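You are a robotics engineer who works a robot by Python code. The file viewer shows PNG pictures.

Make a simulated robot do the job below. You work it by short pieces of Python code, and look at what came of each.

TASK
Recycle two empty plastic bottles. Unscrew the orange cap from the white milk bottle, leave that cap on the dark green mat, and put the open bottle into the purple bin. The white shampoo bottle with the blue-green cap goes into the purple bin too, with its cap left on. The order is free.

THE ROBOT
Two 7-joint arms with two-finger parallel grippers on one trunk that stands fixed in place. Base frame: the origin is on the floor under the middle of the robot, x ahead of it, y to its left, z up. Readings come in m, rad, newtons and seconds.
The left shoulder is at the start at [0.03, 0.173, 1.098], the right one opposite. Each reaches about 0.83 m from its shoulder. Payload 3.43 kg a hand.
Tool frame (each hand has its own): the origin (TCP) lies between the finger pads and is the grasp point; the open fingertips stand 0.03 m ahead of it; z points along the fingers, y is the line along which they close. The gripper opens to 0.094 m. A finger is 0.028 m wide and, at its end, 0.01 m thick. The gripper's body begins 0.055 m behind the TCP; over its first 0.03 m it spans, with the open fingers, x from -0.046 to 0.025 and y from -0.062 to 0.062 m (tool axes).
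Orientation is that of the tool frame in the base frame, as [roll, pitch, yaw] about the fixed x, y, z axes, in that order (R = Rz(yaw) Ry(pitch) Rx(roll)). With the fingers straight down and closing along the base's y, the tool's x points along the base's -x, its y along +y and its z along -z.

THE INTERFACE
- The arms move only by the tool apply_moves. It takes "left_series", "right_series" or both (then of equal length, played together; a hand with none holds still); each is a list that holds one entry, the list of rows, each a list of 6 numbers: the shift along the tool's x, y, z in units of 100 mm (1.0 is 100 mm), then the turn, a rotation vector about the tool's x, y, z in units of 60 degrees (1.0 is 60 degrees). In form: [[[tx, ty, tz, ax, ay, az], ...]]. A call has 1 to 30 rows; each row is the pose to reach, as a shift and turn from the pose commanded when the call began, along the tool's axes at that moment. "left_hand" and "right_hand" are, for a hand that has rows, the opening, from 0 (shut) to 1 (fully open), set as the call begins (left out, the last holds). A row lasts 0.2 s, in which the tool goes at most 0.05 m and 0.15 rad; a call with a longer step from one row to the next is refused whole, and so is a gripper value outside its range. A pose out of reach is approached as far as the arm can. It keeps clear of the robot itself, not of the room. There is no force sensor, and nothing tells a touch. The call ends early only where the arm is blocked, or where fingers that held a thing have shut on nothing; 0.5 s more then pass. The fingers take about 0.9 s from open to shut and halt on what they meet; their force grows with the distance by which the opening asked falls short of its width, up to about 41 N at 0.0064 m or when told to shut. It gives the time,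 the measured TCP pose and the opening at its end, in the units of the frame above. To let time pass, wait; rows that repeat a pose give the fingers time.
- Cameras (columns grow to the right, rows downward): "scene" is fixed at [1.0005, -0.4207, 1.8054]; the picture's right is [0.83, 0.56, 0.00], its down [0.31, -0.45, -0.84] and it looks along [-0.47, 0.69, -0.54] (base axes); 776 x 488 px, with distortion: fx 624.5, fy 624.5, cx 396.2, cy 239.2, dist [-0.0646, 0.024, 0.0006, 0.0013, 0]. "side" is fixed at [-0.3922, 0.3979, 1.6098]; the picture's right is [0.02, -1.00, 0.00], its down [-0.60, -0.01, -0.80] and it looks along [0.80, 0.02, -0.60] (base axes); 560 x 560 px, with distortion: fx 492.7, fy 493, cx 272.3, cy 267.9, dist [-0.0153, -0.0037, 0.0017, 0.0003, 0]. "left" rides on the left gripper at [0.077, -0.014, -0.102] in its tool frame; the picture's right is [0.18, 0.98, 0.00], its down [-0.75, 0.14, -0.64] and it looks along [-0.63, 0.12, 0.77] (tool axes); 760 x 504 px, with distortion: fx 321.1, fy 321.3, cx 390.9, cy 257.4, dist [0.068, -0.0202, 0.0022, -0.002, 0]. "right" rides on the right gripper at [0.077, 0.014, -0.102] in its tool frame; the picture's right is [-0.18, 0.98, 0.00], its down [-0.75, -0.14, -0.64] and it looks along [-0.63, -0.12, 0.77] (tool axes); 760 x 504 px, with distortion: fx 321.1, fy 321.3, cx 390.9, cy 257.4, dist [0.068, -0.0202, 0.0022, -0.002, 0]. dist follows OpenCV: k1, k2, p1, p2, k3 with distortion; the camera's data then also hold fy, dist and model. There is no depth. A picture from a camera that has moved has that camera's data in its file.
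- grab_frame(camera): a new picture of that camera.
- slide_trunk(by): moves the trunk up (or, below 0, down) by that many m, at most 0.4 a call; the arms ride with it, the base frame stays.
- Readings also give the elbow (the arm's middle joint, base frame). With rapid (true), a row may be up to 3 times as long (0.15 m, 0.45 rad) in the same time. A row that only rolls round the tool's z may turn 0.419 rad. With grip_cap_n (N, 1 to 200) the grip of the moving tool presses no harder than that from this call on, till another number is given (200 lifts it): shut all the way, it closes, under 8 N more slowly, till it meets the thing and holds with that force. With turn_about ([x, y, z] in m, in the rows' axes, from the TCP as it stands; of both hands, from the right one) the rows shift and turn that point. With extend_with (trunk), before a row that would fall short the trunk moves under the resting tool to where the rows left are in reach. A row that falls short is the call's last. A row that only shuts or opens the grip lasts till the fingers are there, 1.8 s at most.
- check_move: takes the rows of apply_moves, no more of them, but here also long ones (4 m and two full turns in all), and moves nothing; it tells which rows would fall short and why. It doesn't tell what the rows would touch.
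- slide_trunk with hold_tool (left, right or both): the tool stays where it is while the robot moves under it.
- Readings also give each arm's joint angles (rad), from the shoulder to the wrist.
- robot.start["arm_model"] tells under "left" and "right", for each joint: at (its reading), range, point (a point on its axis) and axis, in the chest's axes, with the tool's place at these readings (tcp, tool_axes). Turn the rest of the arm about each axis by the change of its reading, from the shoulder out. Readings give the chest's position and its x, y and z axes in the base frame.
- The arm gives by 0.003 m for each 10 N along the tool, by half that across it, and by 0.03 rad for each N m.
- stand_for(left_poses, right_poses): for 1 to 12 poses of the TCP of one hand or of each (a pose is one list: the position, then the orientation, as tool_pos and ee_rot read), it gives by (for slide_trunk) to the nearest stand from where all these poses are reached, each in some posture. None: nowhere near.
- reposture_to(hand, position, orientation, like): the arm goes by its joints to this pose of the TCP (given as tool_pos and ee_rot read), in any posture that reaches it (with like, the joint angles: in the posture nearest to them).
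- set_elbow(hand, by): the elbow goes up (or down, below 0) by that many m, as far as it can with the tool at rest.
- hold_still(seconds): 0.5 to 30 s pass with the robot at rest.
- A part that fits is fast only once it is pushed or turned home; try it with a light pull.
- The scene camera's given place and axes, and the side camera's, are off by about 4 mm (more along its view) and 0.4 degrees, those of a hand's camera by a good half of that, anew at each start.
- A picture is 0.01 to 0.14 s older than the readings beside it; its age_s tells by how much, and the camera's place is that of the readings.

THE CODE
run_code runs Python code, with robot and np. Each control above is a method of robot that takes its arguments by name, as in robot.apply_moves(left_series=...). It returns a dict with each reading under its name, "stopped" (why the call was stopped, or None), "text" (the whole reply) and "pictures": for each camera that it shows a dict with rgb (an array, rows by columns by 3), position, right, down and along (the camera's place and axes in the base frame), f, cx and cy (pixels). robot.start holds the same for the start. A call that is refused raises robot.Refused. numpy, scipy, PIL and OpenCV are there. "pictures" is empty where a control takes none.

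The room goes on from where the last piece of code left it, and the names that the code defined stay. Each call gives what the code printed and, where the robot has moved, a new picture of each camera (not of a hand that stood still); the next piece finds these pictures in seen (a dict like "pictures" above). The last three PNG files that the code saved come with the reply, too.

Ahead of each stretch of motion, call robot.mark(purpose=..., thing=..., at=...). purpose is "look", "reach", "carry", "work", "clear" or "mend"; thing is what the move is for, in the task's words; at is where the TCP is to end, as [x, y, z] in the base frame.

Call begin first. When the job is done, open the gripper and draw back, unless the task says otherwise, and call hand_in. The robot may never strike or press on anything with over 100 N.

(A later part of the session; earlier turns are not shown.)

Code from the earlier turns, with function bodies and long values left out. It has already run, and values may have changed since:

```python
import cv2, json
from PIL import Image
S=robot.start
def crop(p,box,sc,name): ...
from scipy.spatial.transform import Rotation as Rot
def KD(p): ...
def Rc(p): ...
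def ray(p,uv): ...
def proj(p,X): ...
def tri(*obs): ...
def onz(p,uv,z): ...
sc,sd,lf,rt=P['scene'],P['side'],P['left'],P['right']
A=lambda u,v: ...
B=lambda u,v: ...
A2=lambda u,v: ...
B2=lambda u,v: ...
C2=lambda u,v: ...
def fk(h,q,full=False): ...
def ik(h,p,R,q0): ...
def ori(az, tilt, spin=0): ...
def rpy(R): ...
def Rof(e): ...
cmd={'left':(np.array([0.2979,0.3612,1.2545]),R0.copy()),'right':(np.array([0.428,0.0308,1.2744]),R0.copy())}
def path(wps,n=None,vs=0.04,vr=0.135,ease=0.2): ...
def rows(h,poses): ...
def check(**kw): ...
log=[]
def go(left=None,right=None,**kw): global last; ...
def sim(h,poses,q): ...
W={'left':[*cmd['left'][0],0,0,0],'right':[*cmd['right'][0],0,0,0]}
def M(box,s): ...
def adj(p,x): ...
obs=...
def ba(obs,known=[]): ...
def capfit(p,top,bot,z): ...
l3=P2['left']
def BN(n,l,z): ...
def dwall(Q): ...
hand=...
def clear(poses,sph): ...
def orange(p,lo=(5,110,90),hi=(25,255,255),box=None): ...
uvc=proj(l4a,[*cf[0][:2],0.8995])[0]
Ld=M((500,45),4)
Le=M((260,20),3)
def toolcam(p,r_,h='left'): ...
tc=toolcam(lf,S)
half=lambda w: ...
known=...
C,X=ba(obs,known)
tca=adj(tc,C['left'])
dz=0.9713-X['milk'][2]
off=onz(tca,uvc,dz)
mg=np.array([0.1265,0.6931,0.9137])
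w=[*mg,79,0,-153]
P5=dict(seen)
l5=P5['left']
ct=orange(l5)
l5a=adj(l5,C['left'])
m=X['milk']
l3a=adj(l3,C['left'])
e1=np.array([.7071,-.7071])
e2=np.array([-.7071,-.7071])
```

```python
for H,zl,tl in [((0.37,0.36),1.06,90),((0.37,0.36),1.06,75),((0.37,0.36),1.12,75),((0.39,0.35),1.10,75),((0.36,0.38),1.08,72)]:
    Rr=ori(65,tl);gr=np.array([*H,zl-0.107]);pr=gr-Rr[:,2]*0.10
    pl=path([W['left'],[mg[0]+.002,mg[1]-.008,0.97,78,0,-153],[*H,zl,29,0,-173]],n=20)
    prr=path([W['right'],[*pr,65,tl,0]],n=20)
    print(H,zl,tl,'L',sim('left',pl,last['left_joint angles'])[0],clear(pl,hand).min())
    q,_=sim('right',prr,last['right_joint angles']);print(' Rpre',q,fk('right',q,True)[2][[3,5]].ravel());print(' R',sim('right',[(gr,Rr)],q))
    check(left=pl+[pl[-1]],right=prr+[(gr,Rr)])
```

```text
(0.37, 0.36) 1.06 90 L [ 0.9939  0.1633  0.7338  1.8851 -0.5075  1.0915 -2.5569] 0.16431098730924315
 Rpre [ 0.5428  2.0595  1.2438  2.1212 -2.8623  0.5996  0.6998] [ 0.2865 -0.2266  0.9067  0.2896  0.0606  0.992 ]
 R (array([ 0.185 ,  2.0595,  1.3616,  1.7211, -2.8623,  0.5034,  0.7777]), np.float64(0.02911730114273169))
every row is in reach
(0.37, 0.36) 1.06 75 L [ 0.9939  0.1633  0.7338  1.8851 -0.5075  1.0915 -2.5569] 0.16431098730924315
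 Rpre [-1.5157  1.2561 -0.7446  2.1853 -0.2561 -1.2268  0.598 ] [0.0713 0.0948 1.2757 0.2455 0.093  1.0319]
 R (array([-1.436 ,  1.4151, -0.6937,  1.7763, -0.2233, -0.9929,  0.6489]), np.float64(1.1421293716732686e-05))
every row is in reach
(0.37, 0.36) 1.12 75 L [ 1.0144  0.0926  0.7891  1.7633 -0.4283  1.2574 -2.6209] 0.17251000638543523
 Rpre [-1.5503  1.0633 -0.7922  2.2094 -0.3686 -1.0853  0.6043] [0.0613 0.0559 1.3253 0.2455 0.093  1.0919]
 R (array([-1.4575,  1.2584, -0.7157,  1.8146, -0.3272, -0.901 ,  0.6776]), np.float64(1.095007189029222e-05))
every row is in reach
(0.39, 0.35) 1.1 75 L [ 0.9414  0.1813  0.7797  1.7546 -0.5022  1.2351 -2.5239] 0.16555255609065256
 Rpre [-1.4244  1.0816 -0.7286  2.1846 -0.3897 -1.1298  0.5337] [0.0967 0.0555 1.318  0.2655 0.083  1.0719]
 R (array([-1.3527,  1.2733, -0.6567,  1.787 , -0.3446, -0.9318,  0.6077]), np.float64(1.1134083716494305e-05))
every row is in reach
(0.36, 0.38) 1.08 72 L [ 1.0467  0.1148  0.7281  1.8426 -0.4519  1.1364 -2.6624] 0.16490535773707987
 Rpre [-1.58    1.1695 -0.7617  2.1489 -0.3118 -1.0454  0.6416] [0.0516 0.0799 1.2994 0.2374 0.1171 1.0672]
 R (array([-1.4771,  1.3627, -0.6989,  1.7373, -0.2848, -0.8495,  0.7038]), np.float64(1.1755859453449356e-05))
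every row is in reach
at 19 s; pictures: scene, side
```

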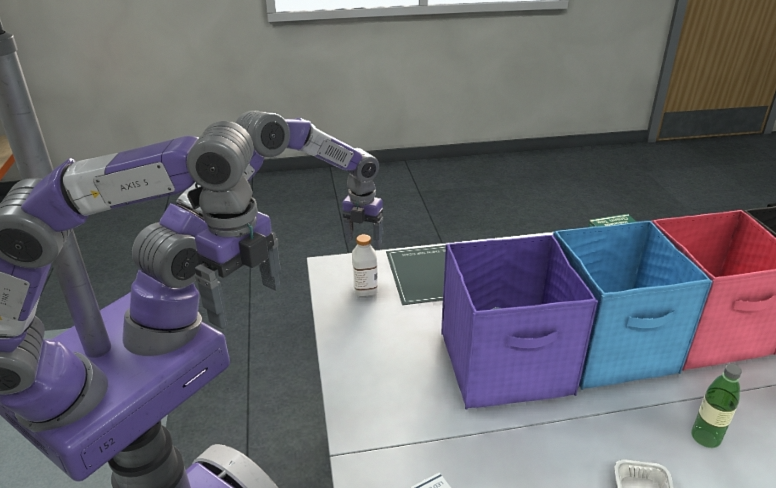

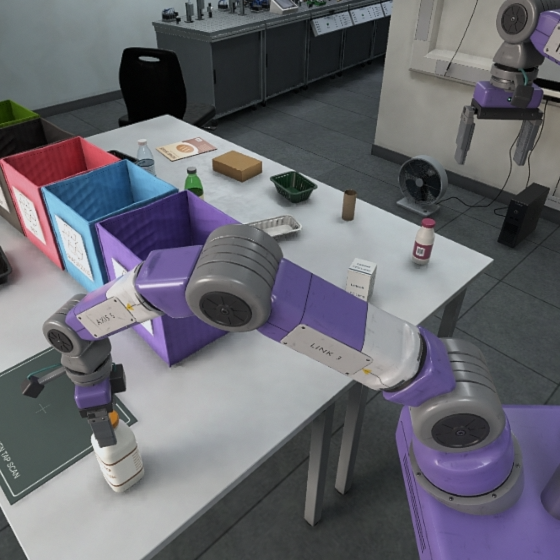

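```python
H=np.array([0.45,0.30]);zl=1.07;tl=75;psi=48
Rr=ori(psi,tl);gr=np.array([*H,zl-0.107]);pr=gr-Rr[:,2]*0.105
yawl=-74+(psi-45-90)
wl=[W['left'],[mg[0]+.002,mg[1]-.006,0.965,78,0,-153],[0.29,0.49,1.05,50,0,-165],[*H,zl,17,0,yawl-17]]
wr=[W['right'],[0.375,0.10,1.10,25,42,0],[*pr,psi,tl,0]]
n=max(len(path(wl)),len(path(wr)));pl=path(wl,n=n);prr=path(wr,n=n)
print(n,clear(pl,hand).min())
ql,qr=np.array(last['left_joint angles']),np.array(last['right_joint angles'])
hc=np.array([s[0] for s in hand]);hr=np.array([s[1] for s in hand])
bcn=np.array([[0,0,z] for z in(.07,.1,.13,.16,.18)]);
for (a,Ra),(b,Rb) in zip(pl,prr):
    ql,_=ik('left',a,Ra,ql);qr,_=ik('right',b,Rb,qr)
    A_=a+np.vstack([hc,bcn])@Ra.T;B_=b+hc@Rb.T
    dd=(np.linalg.norm(A_[:,None]-B_[None],axis=2)-np.r_[hr,[.042]*5][:,None]-hr[None]).min()
    print(np.round(ql,2),np.round(qr,2),round(dd,3))
print(fk('left',ql,True)[2][3],fk('right',qr,True)[2][3])
check(left=pl+[pl[-1]],right=prr+[(gr,Rr)])
```

```text
18 0.15028873189082526
[ 1.53  0.53  0.24  1.35 -0.25  0.95 -2.52] [-0.81  0.59 -0.22  1.01 -0.18  1.74  0.58] 0.636
[ 1.53  0.49  0.25  1.35 -0.24  0.98 -2.53] [-0.83  0.53 -0.22  1.15 -0.22  1.62  0.59] 0.62
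[ 1.53  0.43  0.26  1.37 -0.23  1.03 -2.55] [-0.87  0.46 -0.21  1.32 -0.26  1.47  0.61] 0.596
[ 1.51  0.35  0.28  1.45 -0.23  1.03 -2.57] [-0.9   0.39 -0.2   1.5  -0.32  1.3   0.64] 0.553
[ 1.48  0.27  0.31  1.54 -0.25  1.03 -2.58] [-0.94  0.34 -0.2   1.67 -0.4   1.13  0.69] 0.507
[ 1.44  0.21  0.35  1.62 -0.26  1.02 -2.59] [-0.97  0.31 -0.2   1.81 -0.48  0.96  0.75] 0.46
[ 1.39  0.16  0.38  1.69 -0.28  1.02 -2.6 ] [-1.01  0.29 -0.21  1.94 -0.58  0.8   0.83] 0.409
[ 1.35  0.13  0.43  1.74 -0.31  1.02 -2.59] [-1.06  0.29 -0.24  2.05 -0.72  0.64  0.95] 0.359
[ 1.29  0.11  0.47  1.78 -0.33  1.02 -2.59] [-1.13  0.32 -0.31  2.14 -0.92  0.49  1.13] 0.311
[ 1.23  0.1   0.52  1.81 -0.36  1.03 -2.58] [-1.23  0.37 -0.43  2.22 -1.26  0.33  1.46] 0.264
[ 1.17  0.1   0.57  1.83 -0.39  1.05 -2.57] [-1.09  0.4  -0.27  2.28 -1.88  0.35  2.03] 0.219
[ 1.11  0.13  0.61  1.83 -0.43  1.08 -2.55] [-0.92  0.47 -0.09  2.32 -2.29  0.48  2.38] 0.177
[ 1.03  0.16  0.66  1.81 -0.48  1.11 -2.54] [-0.82  0.55  0.02  2.34 -2.55  0.63  2.57] 0.141
[ 0.95  0.22  0.7   1.78 -0.53  1.15 -2.54] [-0.76  0.66  0.07  2.34 -2.74  0.78  2.67] 0.108
[ 0.86  0.28  0.73  1.74 -0.58  1.19 -2.54] [-0.65  0.77  0.17  2.32 -2.86  0.93  2.67] 0.066
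[ 0.79  0.34  0.75  1.7  -0.62  1.22 -2.55] [ 0.02  1.2   0.9   2.28 -2.86  1.17  1.92] 0.042
[ 0.74  0.38  0.76  1.67 -0.65  1.25 -2.56] [ 0.06  1.31  0.98  2.24 -2.86  1.17  1.78] 0.035
[ 0.71  0.41  0.76  1.65 -0.66  1.26 -2.57] [ 0.09  1.36  1.02  2.22 -2.86  1.16  1.71] 0.035
[0.161  0.3474 1.3383] [ 0.3506 -0.1876  1.1454]
every row is in reach
at 19 s; pictures: scene, side
```

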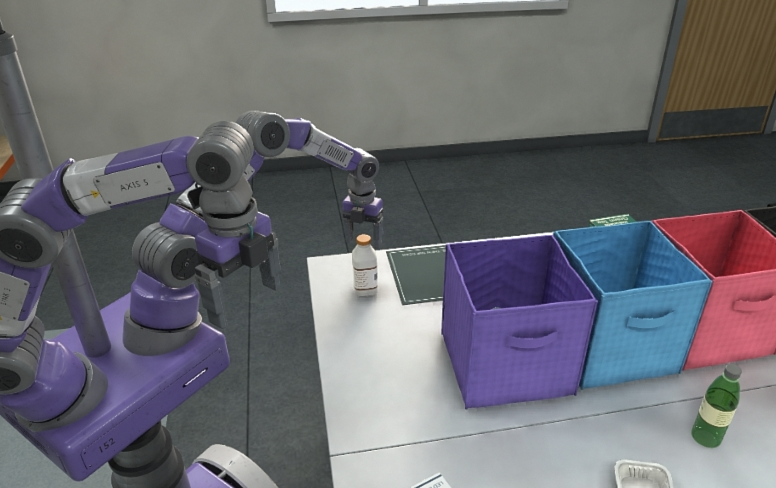

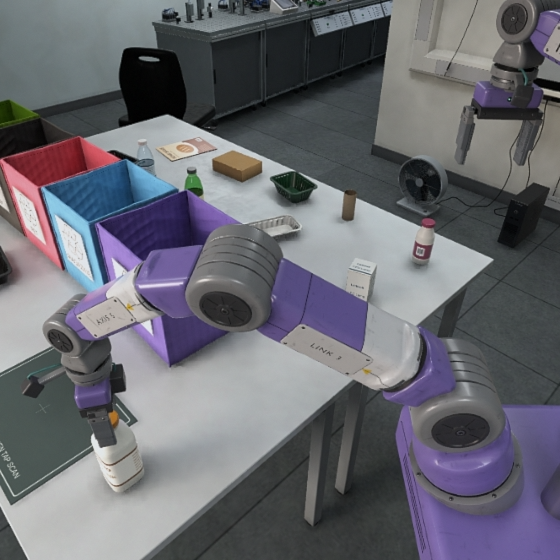

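```python
for psi,azm,tm in [(48,36,30),(48,42,30),(52,40,30),(52,46,30),(55,45,35),(55,50,35)]:
    Rr=ori(psi,tl);pr=gr-Rr[:,2]*0.105
    wr=[W['right'],[0.385,0.11,1.11,azm,tm,0],[*pr,psi,tl,0]]
    prr=path(wr,n=54);qr=np.array(last['right_joint angles']);Q=[]
    for b,Rb in prr: qr,_=ik('right',b,Rb,qr);Q.append(qr)
    Q=np.array(Q);print(psi,azm,tm,np.round(qr,2),np.abs(np.diff(Q,axis=0)).max(),Q[:,4].min(),Q[:,4].max(),fk('right',qr,True)[2][3],len(path(wr)))
```

```text
48 36 30 [-1.45  1.17 -0.72  2.23 -0.04 -1.09  0.5 ] 0.09503088460188613 -0.6989846663791054 -0.03798048168923737 [0.0888 0.0766 1.2961] 15
48 42 30 [-1.34  1.09 -0.6   2.23 -0.02 -1.08  0.34] 0.09229941704943163 -0.5684287972539137 -0.021860980894468748 [0.1174 0.0549 1.3112] 16
52 40 30 [-1.23  1.05 -0.55  2.22 -0.15 -1.11  0.28] 0.08832556939232718 -0.6007450487749216 -0.15139515789949984 [0.1472 0.0352 1.317 ] 16
52 46 30 [-1.09  0.99 -0.4   2.22 -0.14 -1.09  0.13] 0.08914148128041548 -0.4666439035102828 -0.1394252806516179 [0.1753 0.0089 1.3236] 16
55 45 35 [-1.02  0.97 -0.38  2.21 -0.24 -1.09  0.12] 0.08724282134195738 -0.5183729113282688 -0.1676632215547201 [ 0.1905 -0.0044  1.3236] 16
55 50 35 [-0.86  0.93 -0.2   2.21 -0.23 -1.06 -0.04] 0.08846653447376816 -0.37082242918020086 -0.16731813810955842 [ 0.2186 -0.0351  1.3228] 16
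at 19 s; pictures: none, as the robot has not moved
```

```python
psi=52;Rr=ori(psi,tl);pr=gr-Rr[:,2]*0.11;yawl=-74+(psi-45-90)
wl=[W['left'],[mg[0]+.002,mg[1]-.006,0.965,78,0,-153],[0.29,0.49,1.05,50,0,-165],[*H,zl,17,0,yawl-17]]
wr=[W['right'],[0.385,0.11,1.11,46,30,0],[*pr,psi,tl,0]]
n=max(len(path(wl)),len(path(wr)));pl=path(wl,n=n);prr=path(wr,n=n)
check(left=pl,right=prr)
r=go(left=[cmd['left']],left_hand=0.0,grip_cap_n=38)
assert 0.033<r['left_grip_width']<0.042
robot.mark(purpose='carry',thing='white milk bottle to the holding hand',at=[float(H[0]),float(H[1]),zl])
r=go(left=pl,right=prr);W['left']=wl[-1];W['right']=wr[-1]
```

```text
every row is in reach
time: 20.7
left_tool_pos: [0.1274, 0.6933, 0.9127]
left_ee_rot: [-3.139, -0.001, 1.854]
left_grip_width: 0.0373
left_joint angles: [1.522, 0.555, 0.234, 1.346, -0.253, 0.923, -2.512]
left_elbow: [0.047, 0.4469, 1.2689]
right_tool_pos: [0.428, 0.0305, 1.2737]
right_ee_rot: [-3.14, 0.001, -3.141]
right_grip_width: 0.0939
right_joint angles: [-0.787, 0.628, -0.218, 0.909, -0.164, 1.812, 0.572]
right_elbow: [0.1917, -0.1161, 1.3732]
left joints allow a turn about the tool's z of: [0.698, -6.283]
trunk travel left (down, up): [-0.215, 0.195]
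chest position: [-0.0008, 0.0005, 1.0967]
chest axes: [[1.0, 0.0, 0.0], [0.0, 1.0, 0.0], [0.0, 0.0, 1.0]]
left err [ 0.0009  0.0002 -0.001 ] [0.0002 0.0028 0.004 ]
time: 24.7
left_tool_pos: [0.4503, 0.2997, 1.0674]
left_ee_rot: [3.141, 0.003, 0.404]
left_grip_width: 0.0373
left_joint angles: [0.712, 0.41, 0.756, 1.655, -0.663, 1.26, -2.499]
left_elbow: [0.1634, 0.3456, 1.3376]
right_tool_pos: [0.3869, 0.2158, 0.99]
right_ee_rot: [3.141, 1.31, -2.24]
right_grip_width: 0.0939
right_joint angles: [-1.152, 1.007, -0.471, 2.241, -0.147, -1.112, 0.199]
right_elbow: [0.1632, 0.0195, 1.3243]
left joints allow a turn about the tool's z of: [0.698, -5.76]
right joints allow a turn about the tool's z of: [5.236, -1.396]
trunk travel left (down, up): [-0.215, 0.195]
chest position: [-0.0007, 0.0005, 1.0972]
chest axes: [[1.0, 0.0, -0.0001], [0.0, 1.0, 0.0], [0.0001, 0.0, 1.0]]
left err [ 0.0003 -0.0003 -0.0026] [-0.0017  0.0025  0.0026]
right err [ 0.0023 -0.0005 -0.0015] [ 0.0009 -0.0005 -0.0054]
at 25 s; pictures: scene, right, left, side
```

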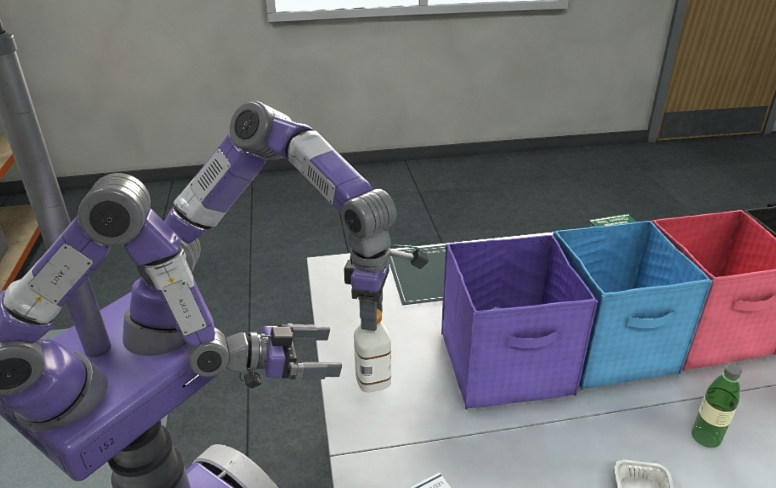

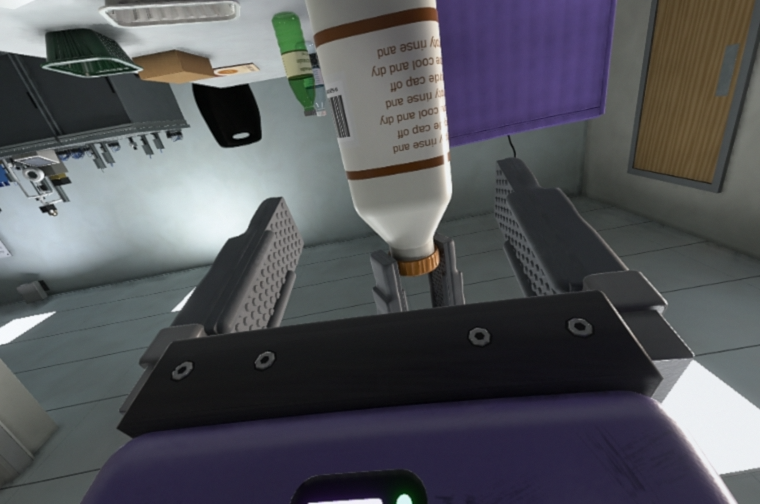

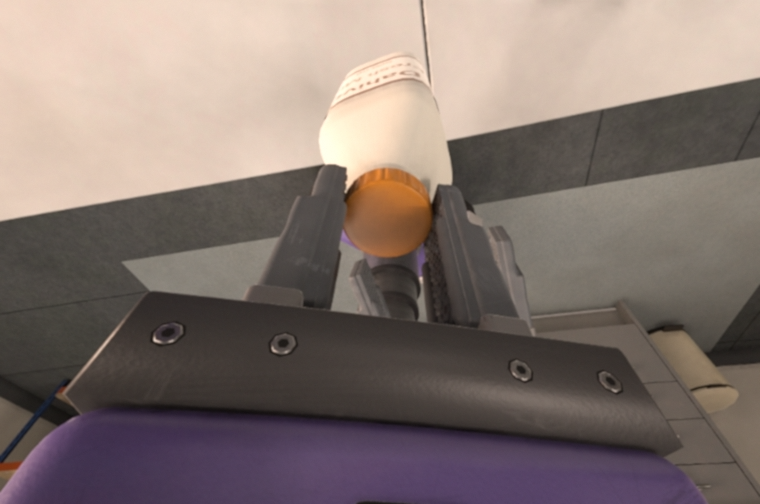

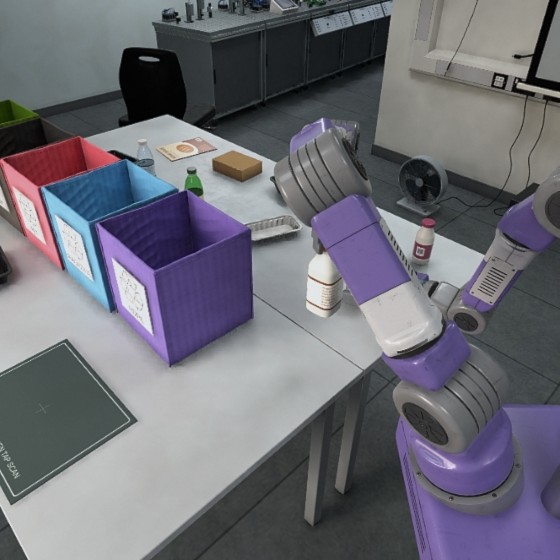

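```python
P6=dict(seen);r6=P6['right']
def draw(p,curves,box,s,name):
    im=np.array(Image.fromarray(np.asarray(p['rgb']).astype(np.uint8)).crop(box).resize((int((box[2]-box[0])*s),int((box[3]-box[1])*s)),Image.BICUBIC))
    for c in curves:
        uv=((proj(p,c)+.5-box[:2])*s).astype(np.int32);cv2.polylines(im,[uv],False,(0,255,0),1,cv2.LINE_AA)
    Image.fromarray(im).save(name)
def circ(c,r): a=np.linspace(0,2*np.pi,60);return np.array(c)+np.c_[r*np.cos(a),r*np.sin(a),0*a]
def sq(c,hw,rc,yaw):
    a=np.linspace(0,2*np.pi,81)+1e-3;P_=np.c_[(hw-rc)*np.sign(np.cos(a))+rc*np.cos(a),(hw-rc)*np.sign(np.sin(a))+rc*np.sin(a),0*a]
    return np.array(c)+Rot.from_euler('z',yaw,degrees=True).apply(P_)
pL=np.array(last['left_tool_pos']);pR=np.array(last['right_tool_pos']);RR=Rof(last['right_ee_rot'])
print(RR.T@(r6['position']-pR))
pRc=r6['position']-RR@[.077,.014,-.102]
cv_=[circ(pL-[0,0,.014],.0188),circ(pL-[0,0,.0255],.0188),sq(pL-[0,0,.094],.0335,.015,52),sq(pL-[0,0,.165],.0335,.015,52)]
cv_+=[np.array([pRc+RR@[x,y,z] for x,z in((.014,0),(.014,.03),(-.014,.03),(-.014,0))]) for y in(-.0483,.0483)]
draw(r6,cv_,(240,0,540,320),3.5,'a.png')
crop(r6,(355,210,480,320),8,'b.png')
```

```text
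[ 0.0747  0.0157 -0.1037]
at 25 s; pictures: a.png, b.png
```

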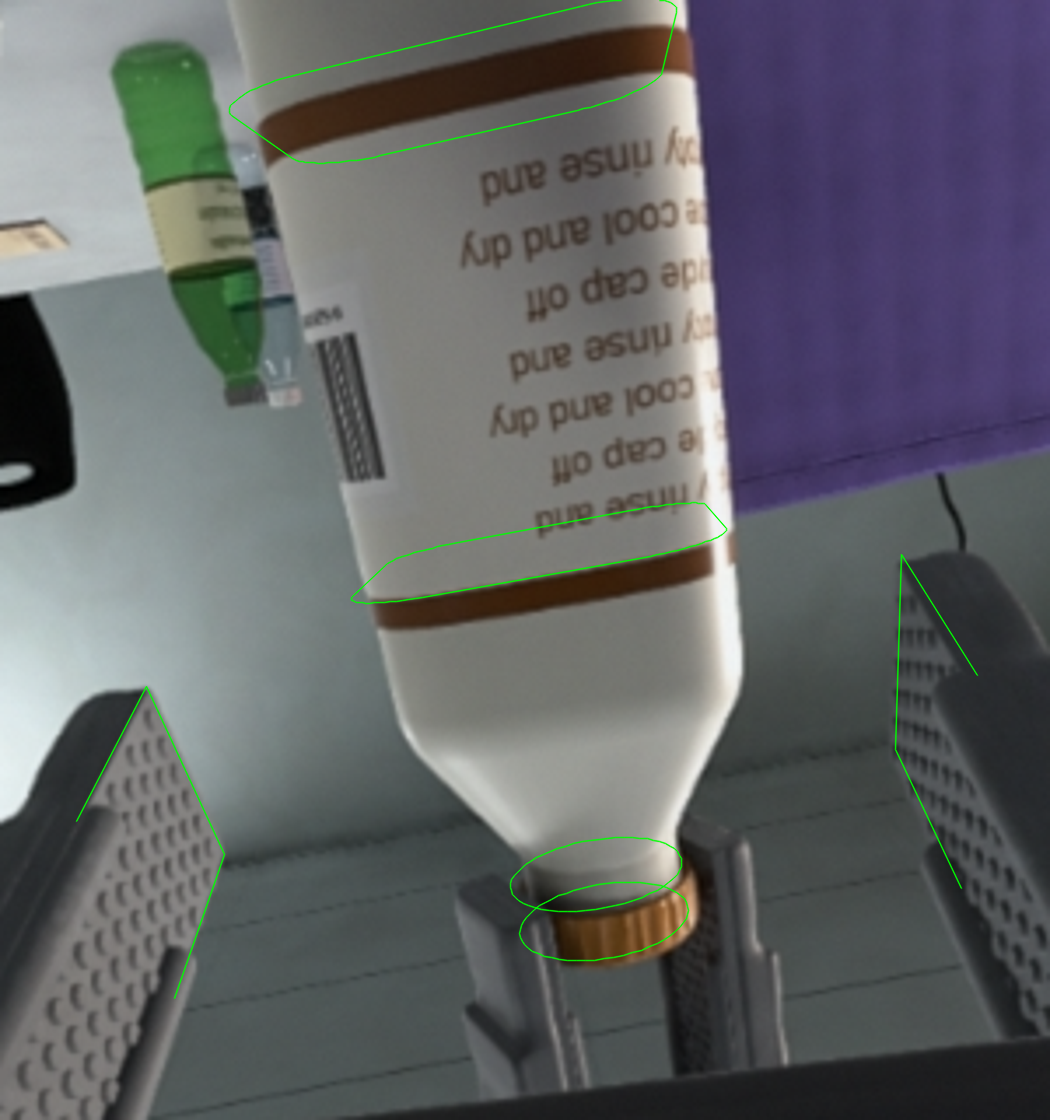

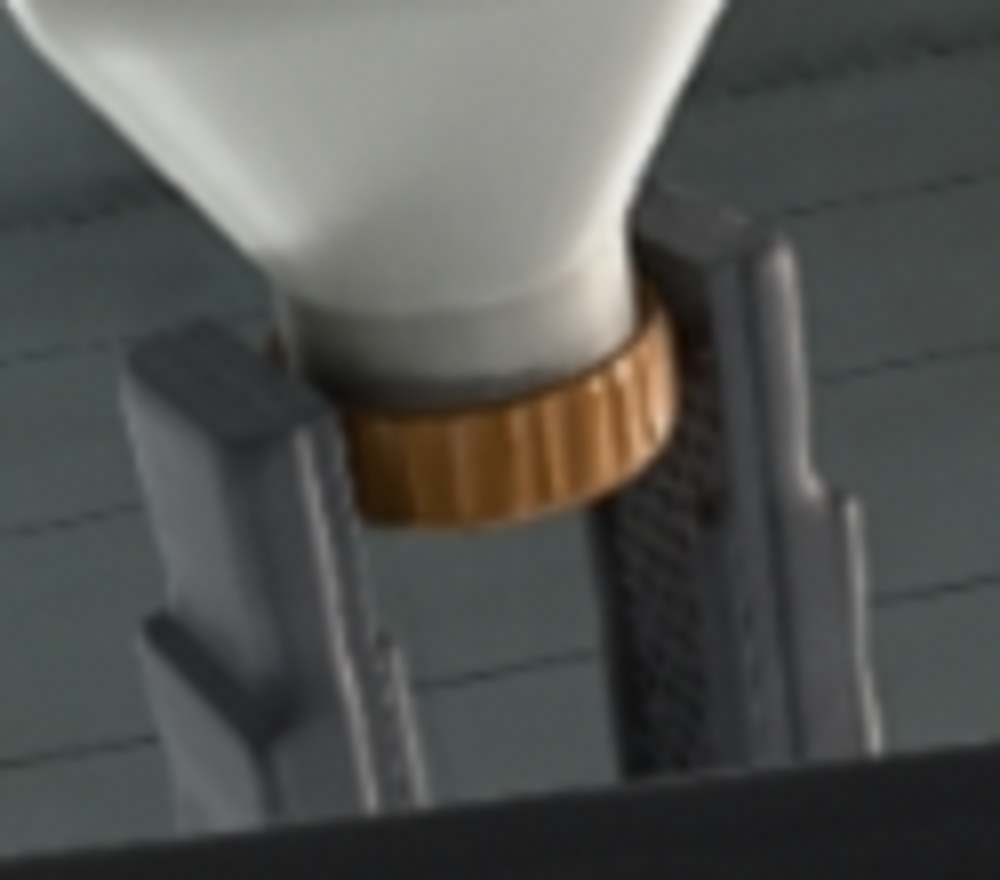

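```python
gr2=gr+Rr[:,1]*0.0018-Rr[:,2]*0.005+[0,0,-0.002]
w=[*gr2,psi,tl,0]
robot.mark(purpose='reach',thing='body of the white milk bottle, to hold it',at=list(map(float,gr2)))
r=go(right=path([W['right'],w],vs=0.028));W['right']=w
r7=robot.grab_frame(camera='right')['pictures']['right']
tr=toolcam(r7,r,'right')
pL=np.array(r['left_tool_pos']);pR=np.array(r['right_tool_pos']);RR=Rof(r['right_ee_rot'])
c0=RR.T@(pL-pR);print(c0)
cv_=[(sq(pL-[0,0,d],.0325,.015,52)-pR)@RR-[0,c0[1],0] for d in(.075,.09,.12,.16)]
draw(tr,cv_,(200,0,600,340),3,'a.png')
```

```text
time: 26.2
left_tool_pos: [0.4499, 0.2998, 1.0677]
left_ee_rot: [-3.14, 0.002, 0.406]
left_grip_width: 0.0373
left_joint angles: [0.712, 0.408, 0.756, 1.656, -0.661, 1.26, -2.499]
left_elbow: [0.1634, 0.3456, 1.3376]
right_tool_pos: [0.4454, 0.3006, 0.9628]
right_ee_rot: [3.139, 1.31, -2.24]
right_grip_width: 0.0939
right_joint angles: [-1.082, 1.215, -0.41, 1.803, -0.119, -0.888, 0.22]
right_elbow: [0.1883, 0.0529, 1.2652]
right joints allow a turn about the tool's z of: [5.236, -1.222]
trunk travel left (down, up): [-0.215, 0.195]
chest position: [-0.0008, 0.0005, 1.0972]
chest axes: [[1.0, 0.0, 0.0], [0.0, 1.0, 0.0], [0.0, 0.0, 1.0]]
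right err [-0.0002  0.0033  0.0005] [ 0.0012 -0.0001 -0.0035]
[-0.1019 -0.004  -0.025 ]
at 26 s; pictures: scene, right, side, a.png
```

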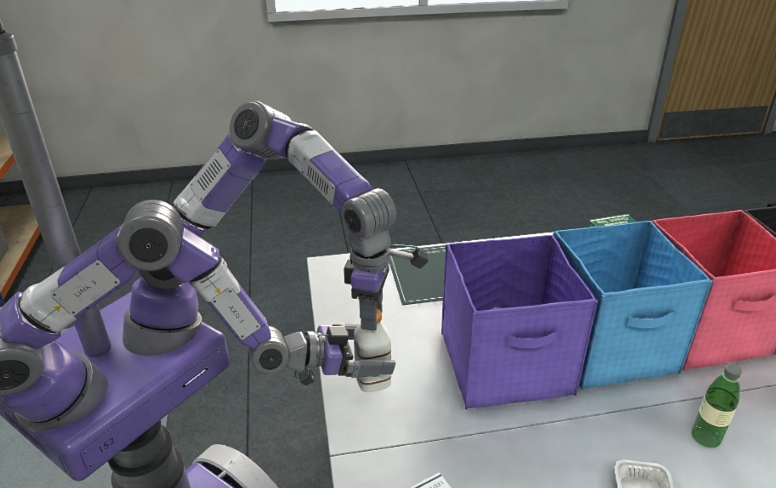

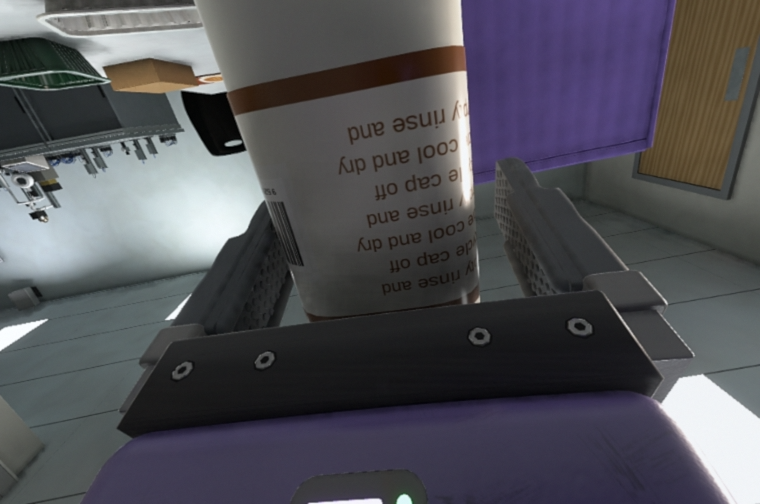

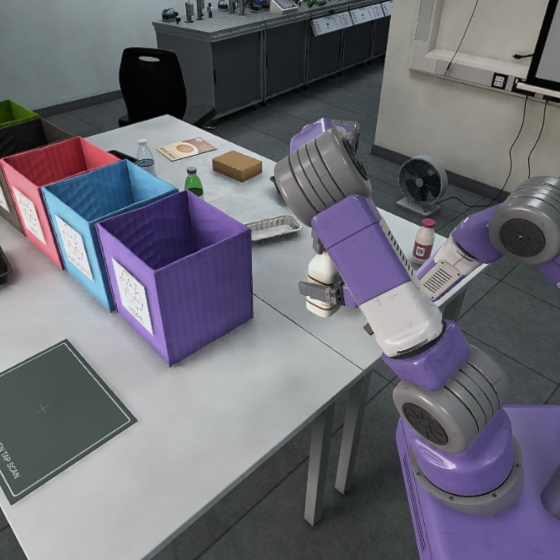

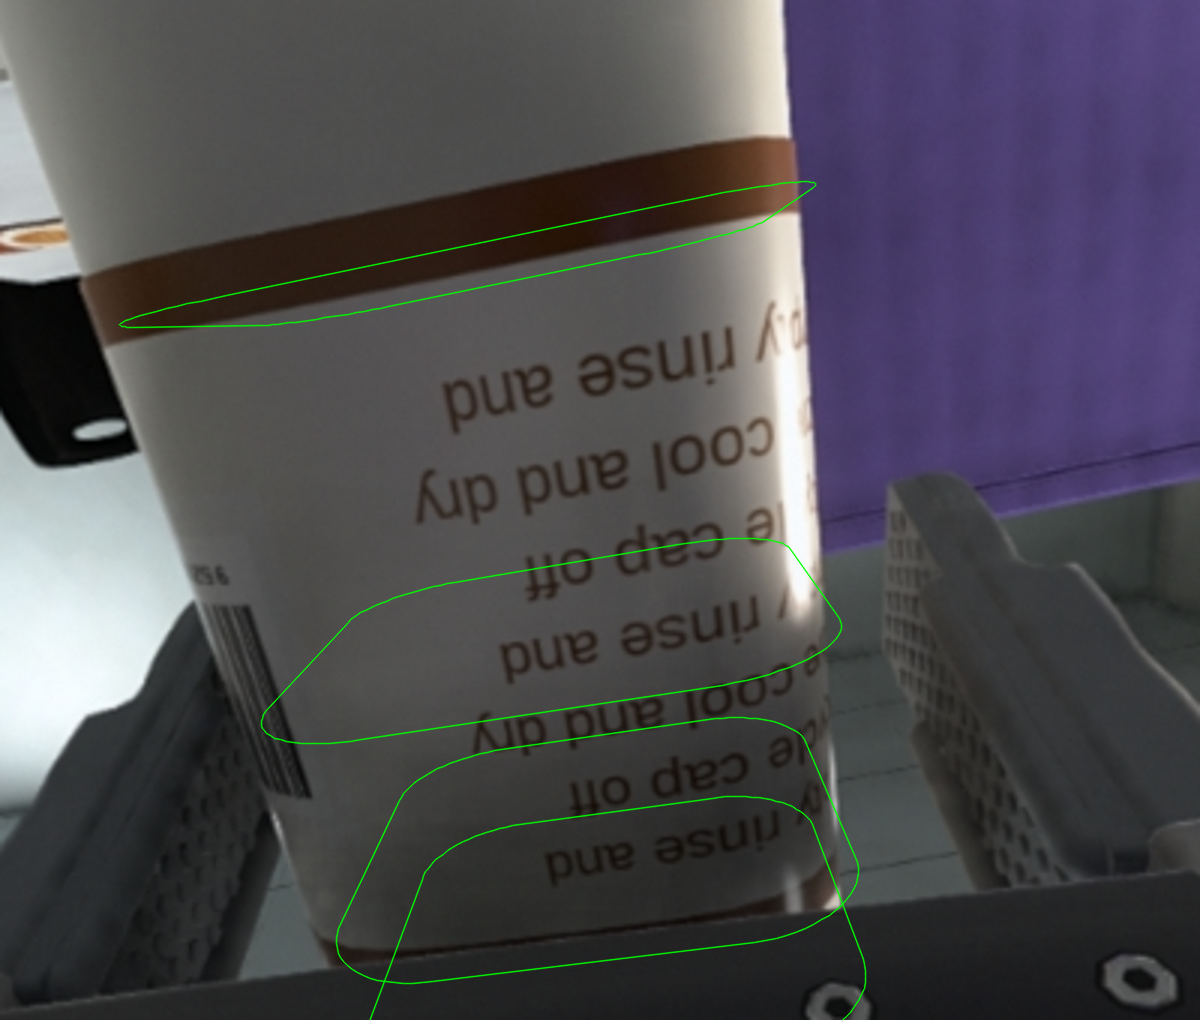

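```python
gr3=gr2-Rr[:,1]*0.0019
robot.mark(purpose='reach',thing='body of the white milk bottle, to hold it',at=list(map(float,gr3)))
r=go(right=[(gr3,Rr)]*4,right_hand=0.0,grip_cap_n=30);W['right']=[*gr3,psi,tl,0]
l8=robot.grab_frame(camera='left')['pictures']['left'];ct=orange(l8,box=(330,150,450,270));print(ct.min(0),ct.max(0));ct=orange(P6['left'],box=(330,150,450,270));print(ct.min(0),ct.max(0))
crop(l8,(240,30,540,300),3.5,'a.png')
pz,Rz=cmd['left']
tw=[(pz+[0,0,0.003*a/360],ori(17,0,W['left'][5]+a)) for a in np.linspace(0,330,23)[1:]]
check(left=tw)
```

```text
time: 27.4
left_tool_pos: [0.4501, 0.2996, 1.0677]
left_ee_rot: [3.141, 0.0, 0.406]
left_grip_width: 0.0373
left_joint angles: [0.714, 0.408, 0.756, 1.656, -0.66, 1.257, -2.501]
left_elbow: [0.1598, 0.3442, 1.3382]
right_tool_pos: [0.4478, 0.2978, 0.9618]
right_ee_rot: [3.137, 1.31, -2.24]
right_grip_width: 0.0685
right_joint angles: [-1.075, 1.213, -0.41, 1.806, -0.126, -0.892, 0.222]
right_elbow: [0.1913, 0.0491, 1.2673]
right joints allow a turn about the tool's z of: [5.236, -1.222]
trunk travel left (down, up): [-0.215, 0.195]
chest position: [-0.0008, 0.0005, 1.0972]
chest axes: [[1.0, 0.0, 0.0], [0.0, 1.0, 0.0], [0.0, 0.0, 1.0]]
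right err [ 0.0007  0.0017 -0.0005] [ 0.0015  0.0003 -0.0015]
[344. 168.] [430. 257.]
[344. 168.] [431. 257.]
left hand would fall short: row 13, 14, 15, 16, 17, 18, 19, 20 (row 13: joint 6, 7 at its end (1 is at the shoulder); short by 0.002 m and 1.955 rad; another posture of the arm reaches the last pose; with extend_with the robot looks for a place from which the rows are in reach)
at 27 s; pictures: scene, right, side, a.png
```

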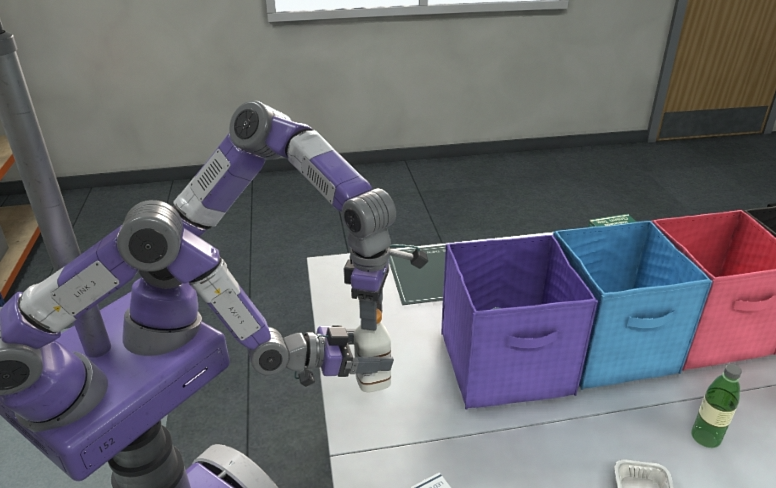

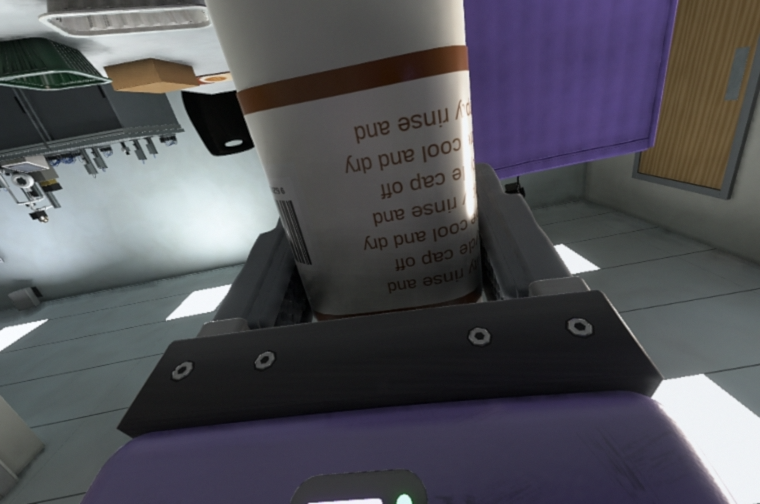

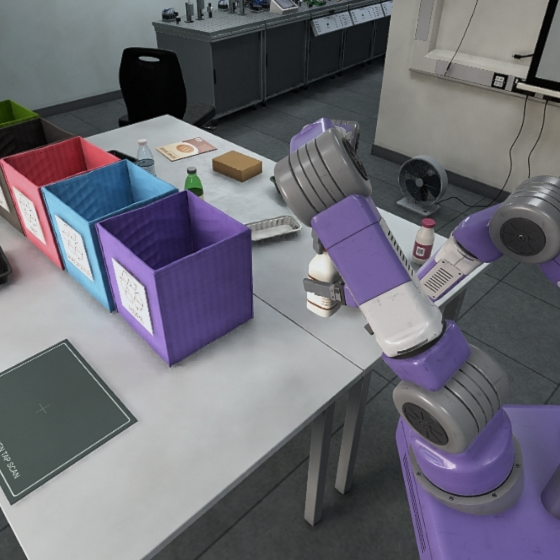

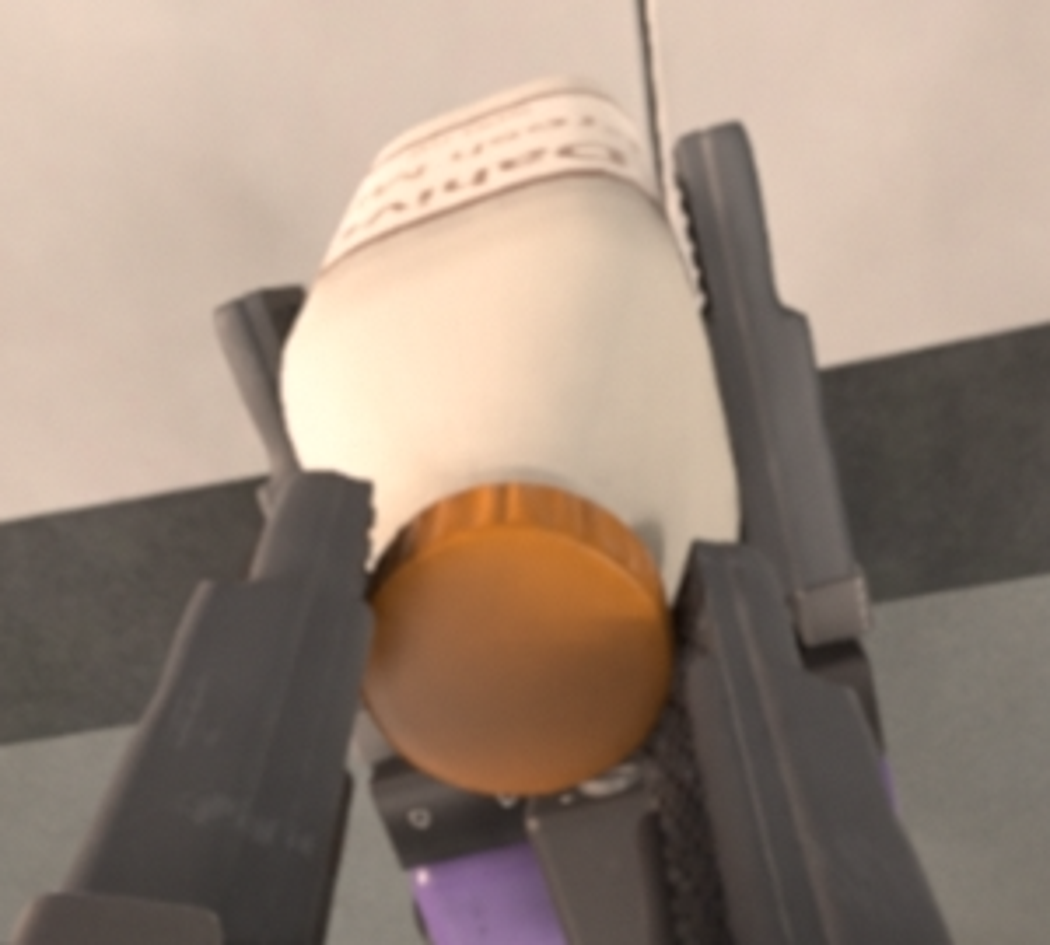

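```python
def twist_rows(deg,lift,n):
    u=(np.arange(n)+.5)/n;v=np.minimum(1,np.minimum(u/0.25,(1-u)/0.15)*0.8+0.2);s=np.cumsum(v)/v.sum()
    return [[[0.,0.,float(-lift*10*x),0.,0.,float(-deg/60*x)] for x in s]]
def twist(deg,lift,n,**kw):
    global last
    r=robot.apply_moves(left_series=twist_rows(deg,lift,n),**kw);last=r;log.append(r);print(r['text'])
    w=list(W['left']);w[2]+=lift;w[5]+=deg;W['left']=w;cmd['left']=(np.array(w[:3]),ori(*w[3:]))
    print('err',np.array(r['left_tool_pos'])-cmd['left'][0],Rot.from_matrix(Rof(r['left_ee_rot'])@cmd['left'][1].T).as_rotvec());return r
t=robot.check_move(left_series=twist_rows(305,0.0025,24))['text'];print(t)
assert 'every row' in t
robot.mark(purpose='work',thing='unscrew the orange cap',at=[float(H[0]),float(H[1]),zl+0.0025])
r=twist(305,0.0025,24)
```

```text
every row is in reach
time: 32.8
left_tool_pos: [0.4499, 0.2988, 1.0708]
left_ee_rot: [3.139, 0.001, -0.55]
left_grip_width: 0.0373
left_joint angles: [0.093, 0.326, -0.056, 1.648, -0.36, 1.141, 2.595]
left_elbow: [0.1678, 0.2902, 1.3708]
right_tool_pos: [0.4499, 0.2976, 0.9622]
right_ee_rot: [3.124, 1.307, -2.249]
right_grip_width: 0.0664
right_joint angles: [-1.07, 1.213, -0.408, 1.805, -0.134, -0.89, 0.223]
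right_elbow: [0.192, 0.0491, 1.2666]
left joints allow a turn about the tool's z of: [6.109, -0.524]
trunk travel left (down, up): [-0.215, 0.195]
chest position: [-0.0003, -0.0004, 1.0988]
chest axes: [[1.0, 0.0, -0.0001], [0.0, 1.0, 0.0001], [0.0001, -0.0001, 1.0]]
err [-0.0001 -0.0012 -0.0017] [-0.0017  0.0022  0.0085]
at 33 s; pictures: scene, left, side
```

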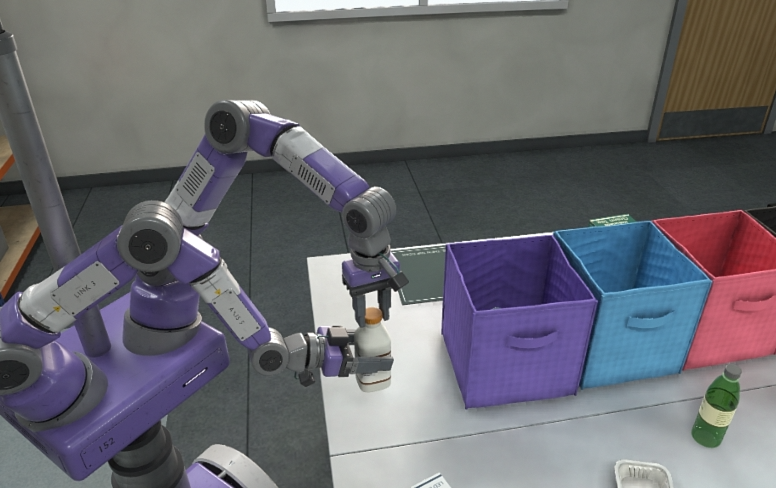

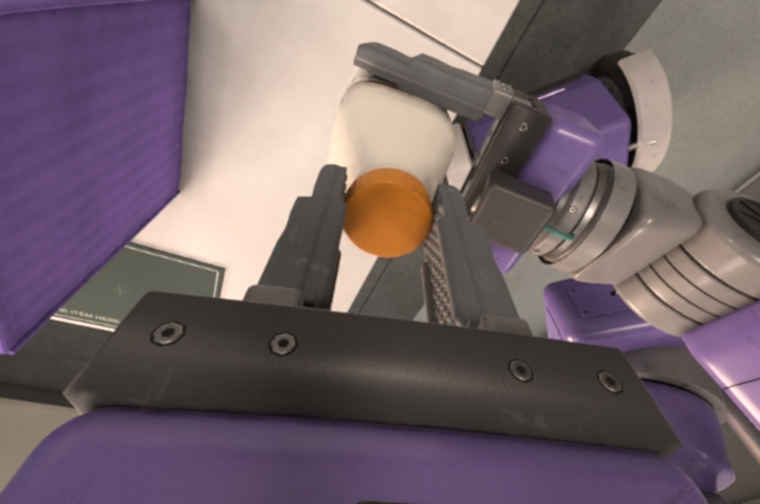

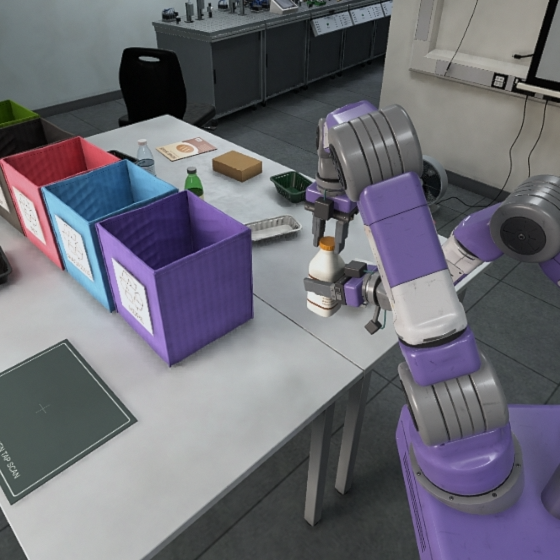

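```python
P9=dict(seen);r9=robot.grab_frame(camera='right')['pictures']['right']
b4=last
robot.mark(purpose='work',thing='light pull on the orange cap',at=[float(H[0]),float(H[1]),zl+0.0075])
w=list(W['left']);w[2]+=0.005
r=go(left=path([W['left'],w],n=2));W['left']=w
print(np.array(r['left_tool_pos'])-b4['left_tool_pos'],np.array(r['right_tool_pos'])-b4['right_tool_pos'])
G=lambda c:robot.grab_frame(camera=c)['pictures'][c]
def pair(ps,box,s,name):
    ims=[np.array(Image.fromarray(np.asarray(p['rgb']).astype(np.uint8)).crop(box).resize((int((box[2]-box[0])*s),int((box[3]-box[1])*s)),Image.BICUBIC)) for p in ps]
    Image.fromarray(np.hstack(ims)).save(name)
P10={c:G(c) for c in('left','right','scene','side')}
pair([P9['left'],P10['left']],(310,30,490,270),3.5,'a.png')
pair([P9['scene'],P10['scene']],(345,295,405,400),9,'b.png')
pair([P9['side'],P10['side']],(298,220,358,325),9,'c.png')
```

```text
time: 33.4
left_tool_pos: [0.4493, 0.2997, 1.0728]
left_ee_rot: [3.139, 0.001, -0.55]
left_grip_width: 0.0373
left_joint angles: [0.093, 0.323, -0.056, 1.644, -0.36, 1.148, 2.592]
left_elbow: [0.1676, 0.2888, 1.372]
right_tool_pos: [0.4493, 0.2986, 0.9644]
right_ee_rot: [3.13, 1.311, -2.246]
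right_grip_width: 0.0664
right_joint angles: [-1.073, 1.21, -0.408, 1.803, -0.133, -0.888, 0.223]
right_elbow: [0.1896, 0.0505, 1.2692]
left joints allow a turn about the tool's z of: [6.109, -0.524]
trunk travel left (down, up): [-0.215, 0.195]
chest position: [-0.0004, -0.0003, 1.0988]
chest axes: [[1.0, 0.0, 0.0], [0.0, 1.0, 0.0], [0.0, 0.0, 1.0]]
left err [-0.0007 -0.0003 -0.0047] [-0.0017  0.0022  0.0085]
[-0.0006  0.0009  0.002 ] [-0.0006  0.001   0.0022]
at 33 s; pictures: scene, side, a.png, b.png, c.png
```

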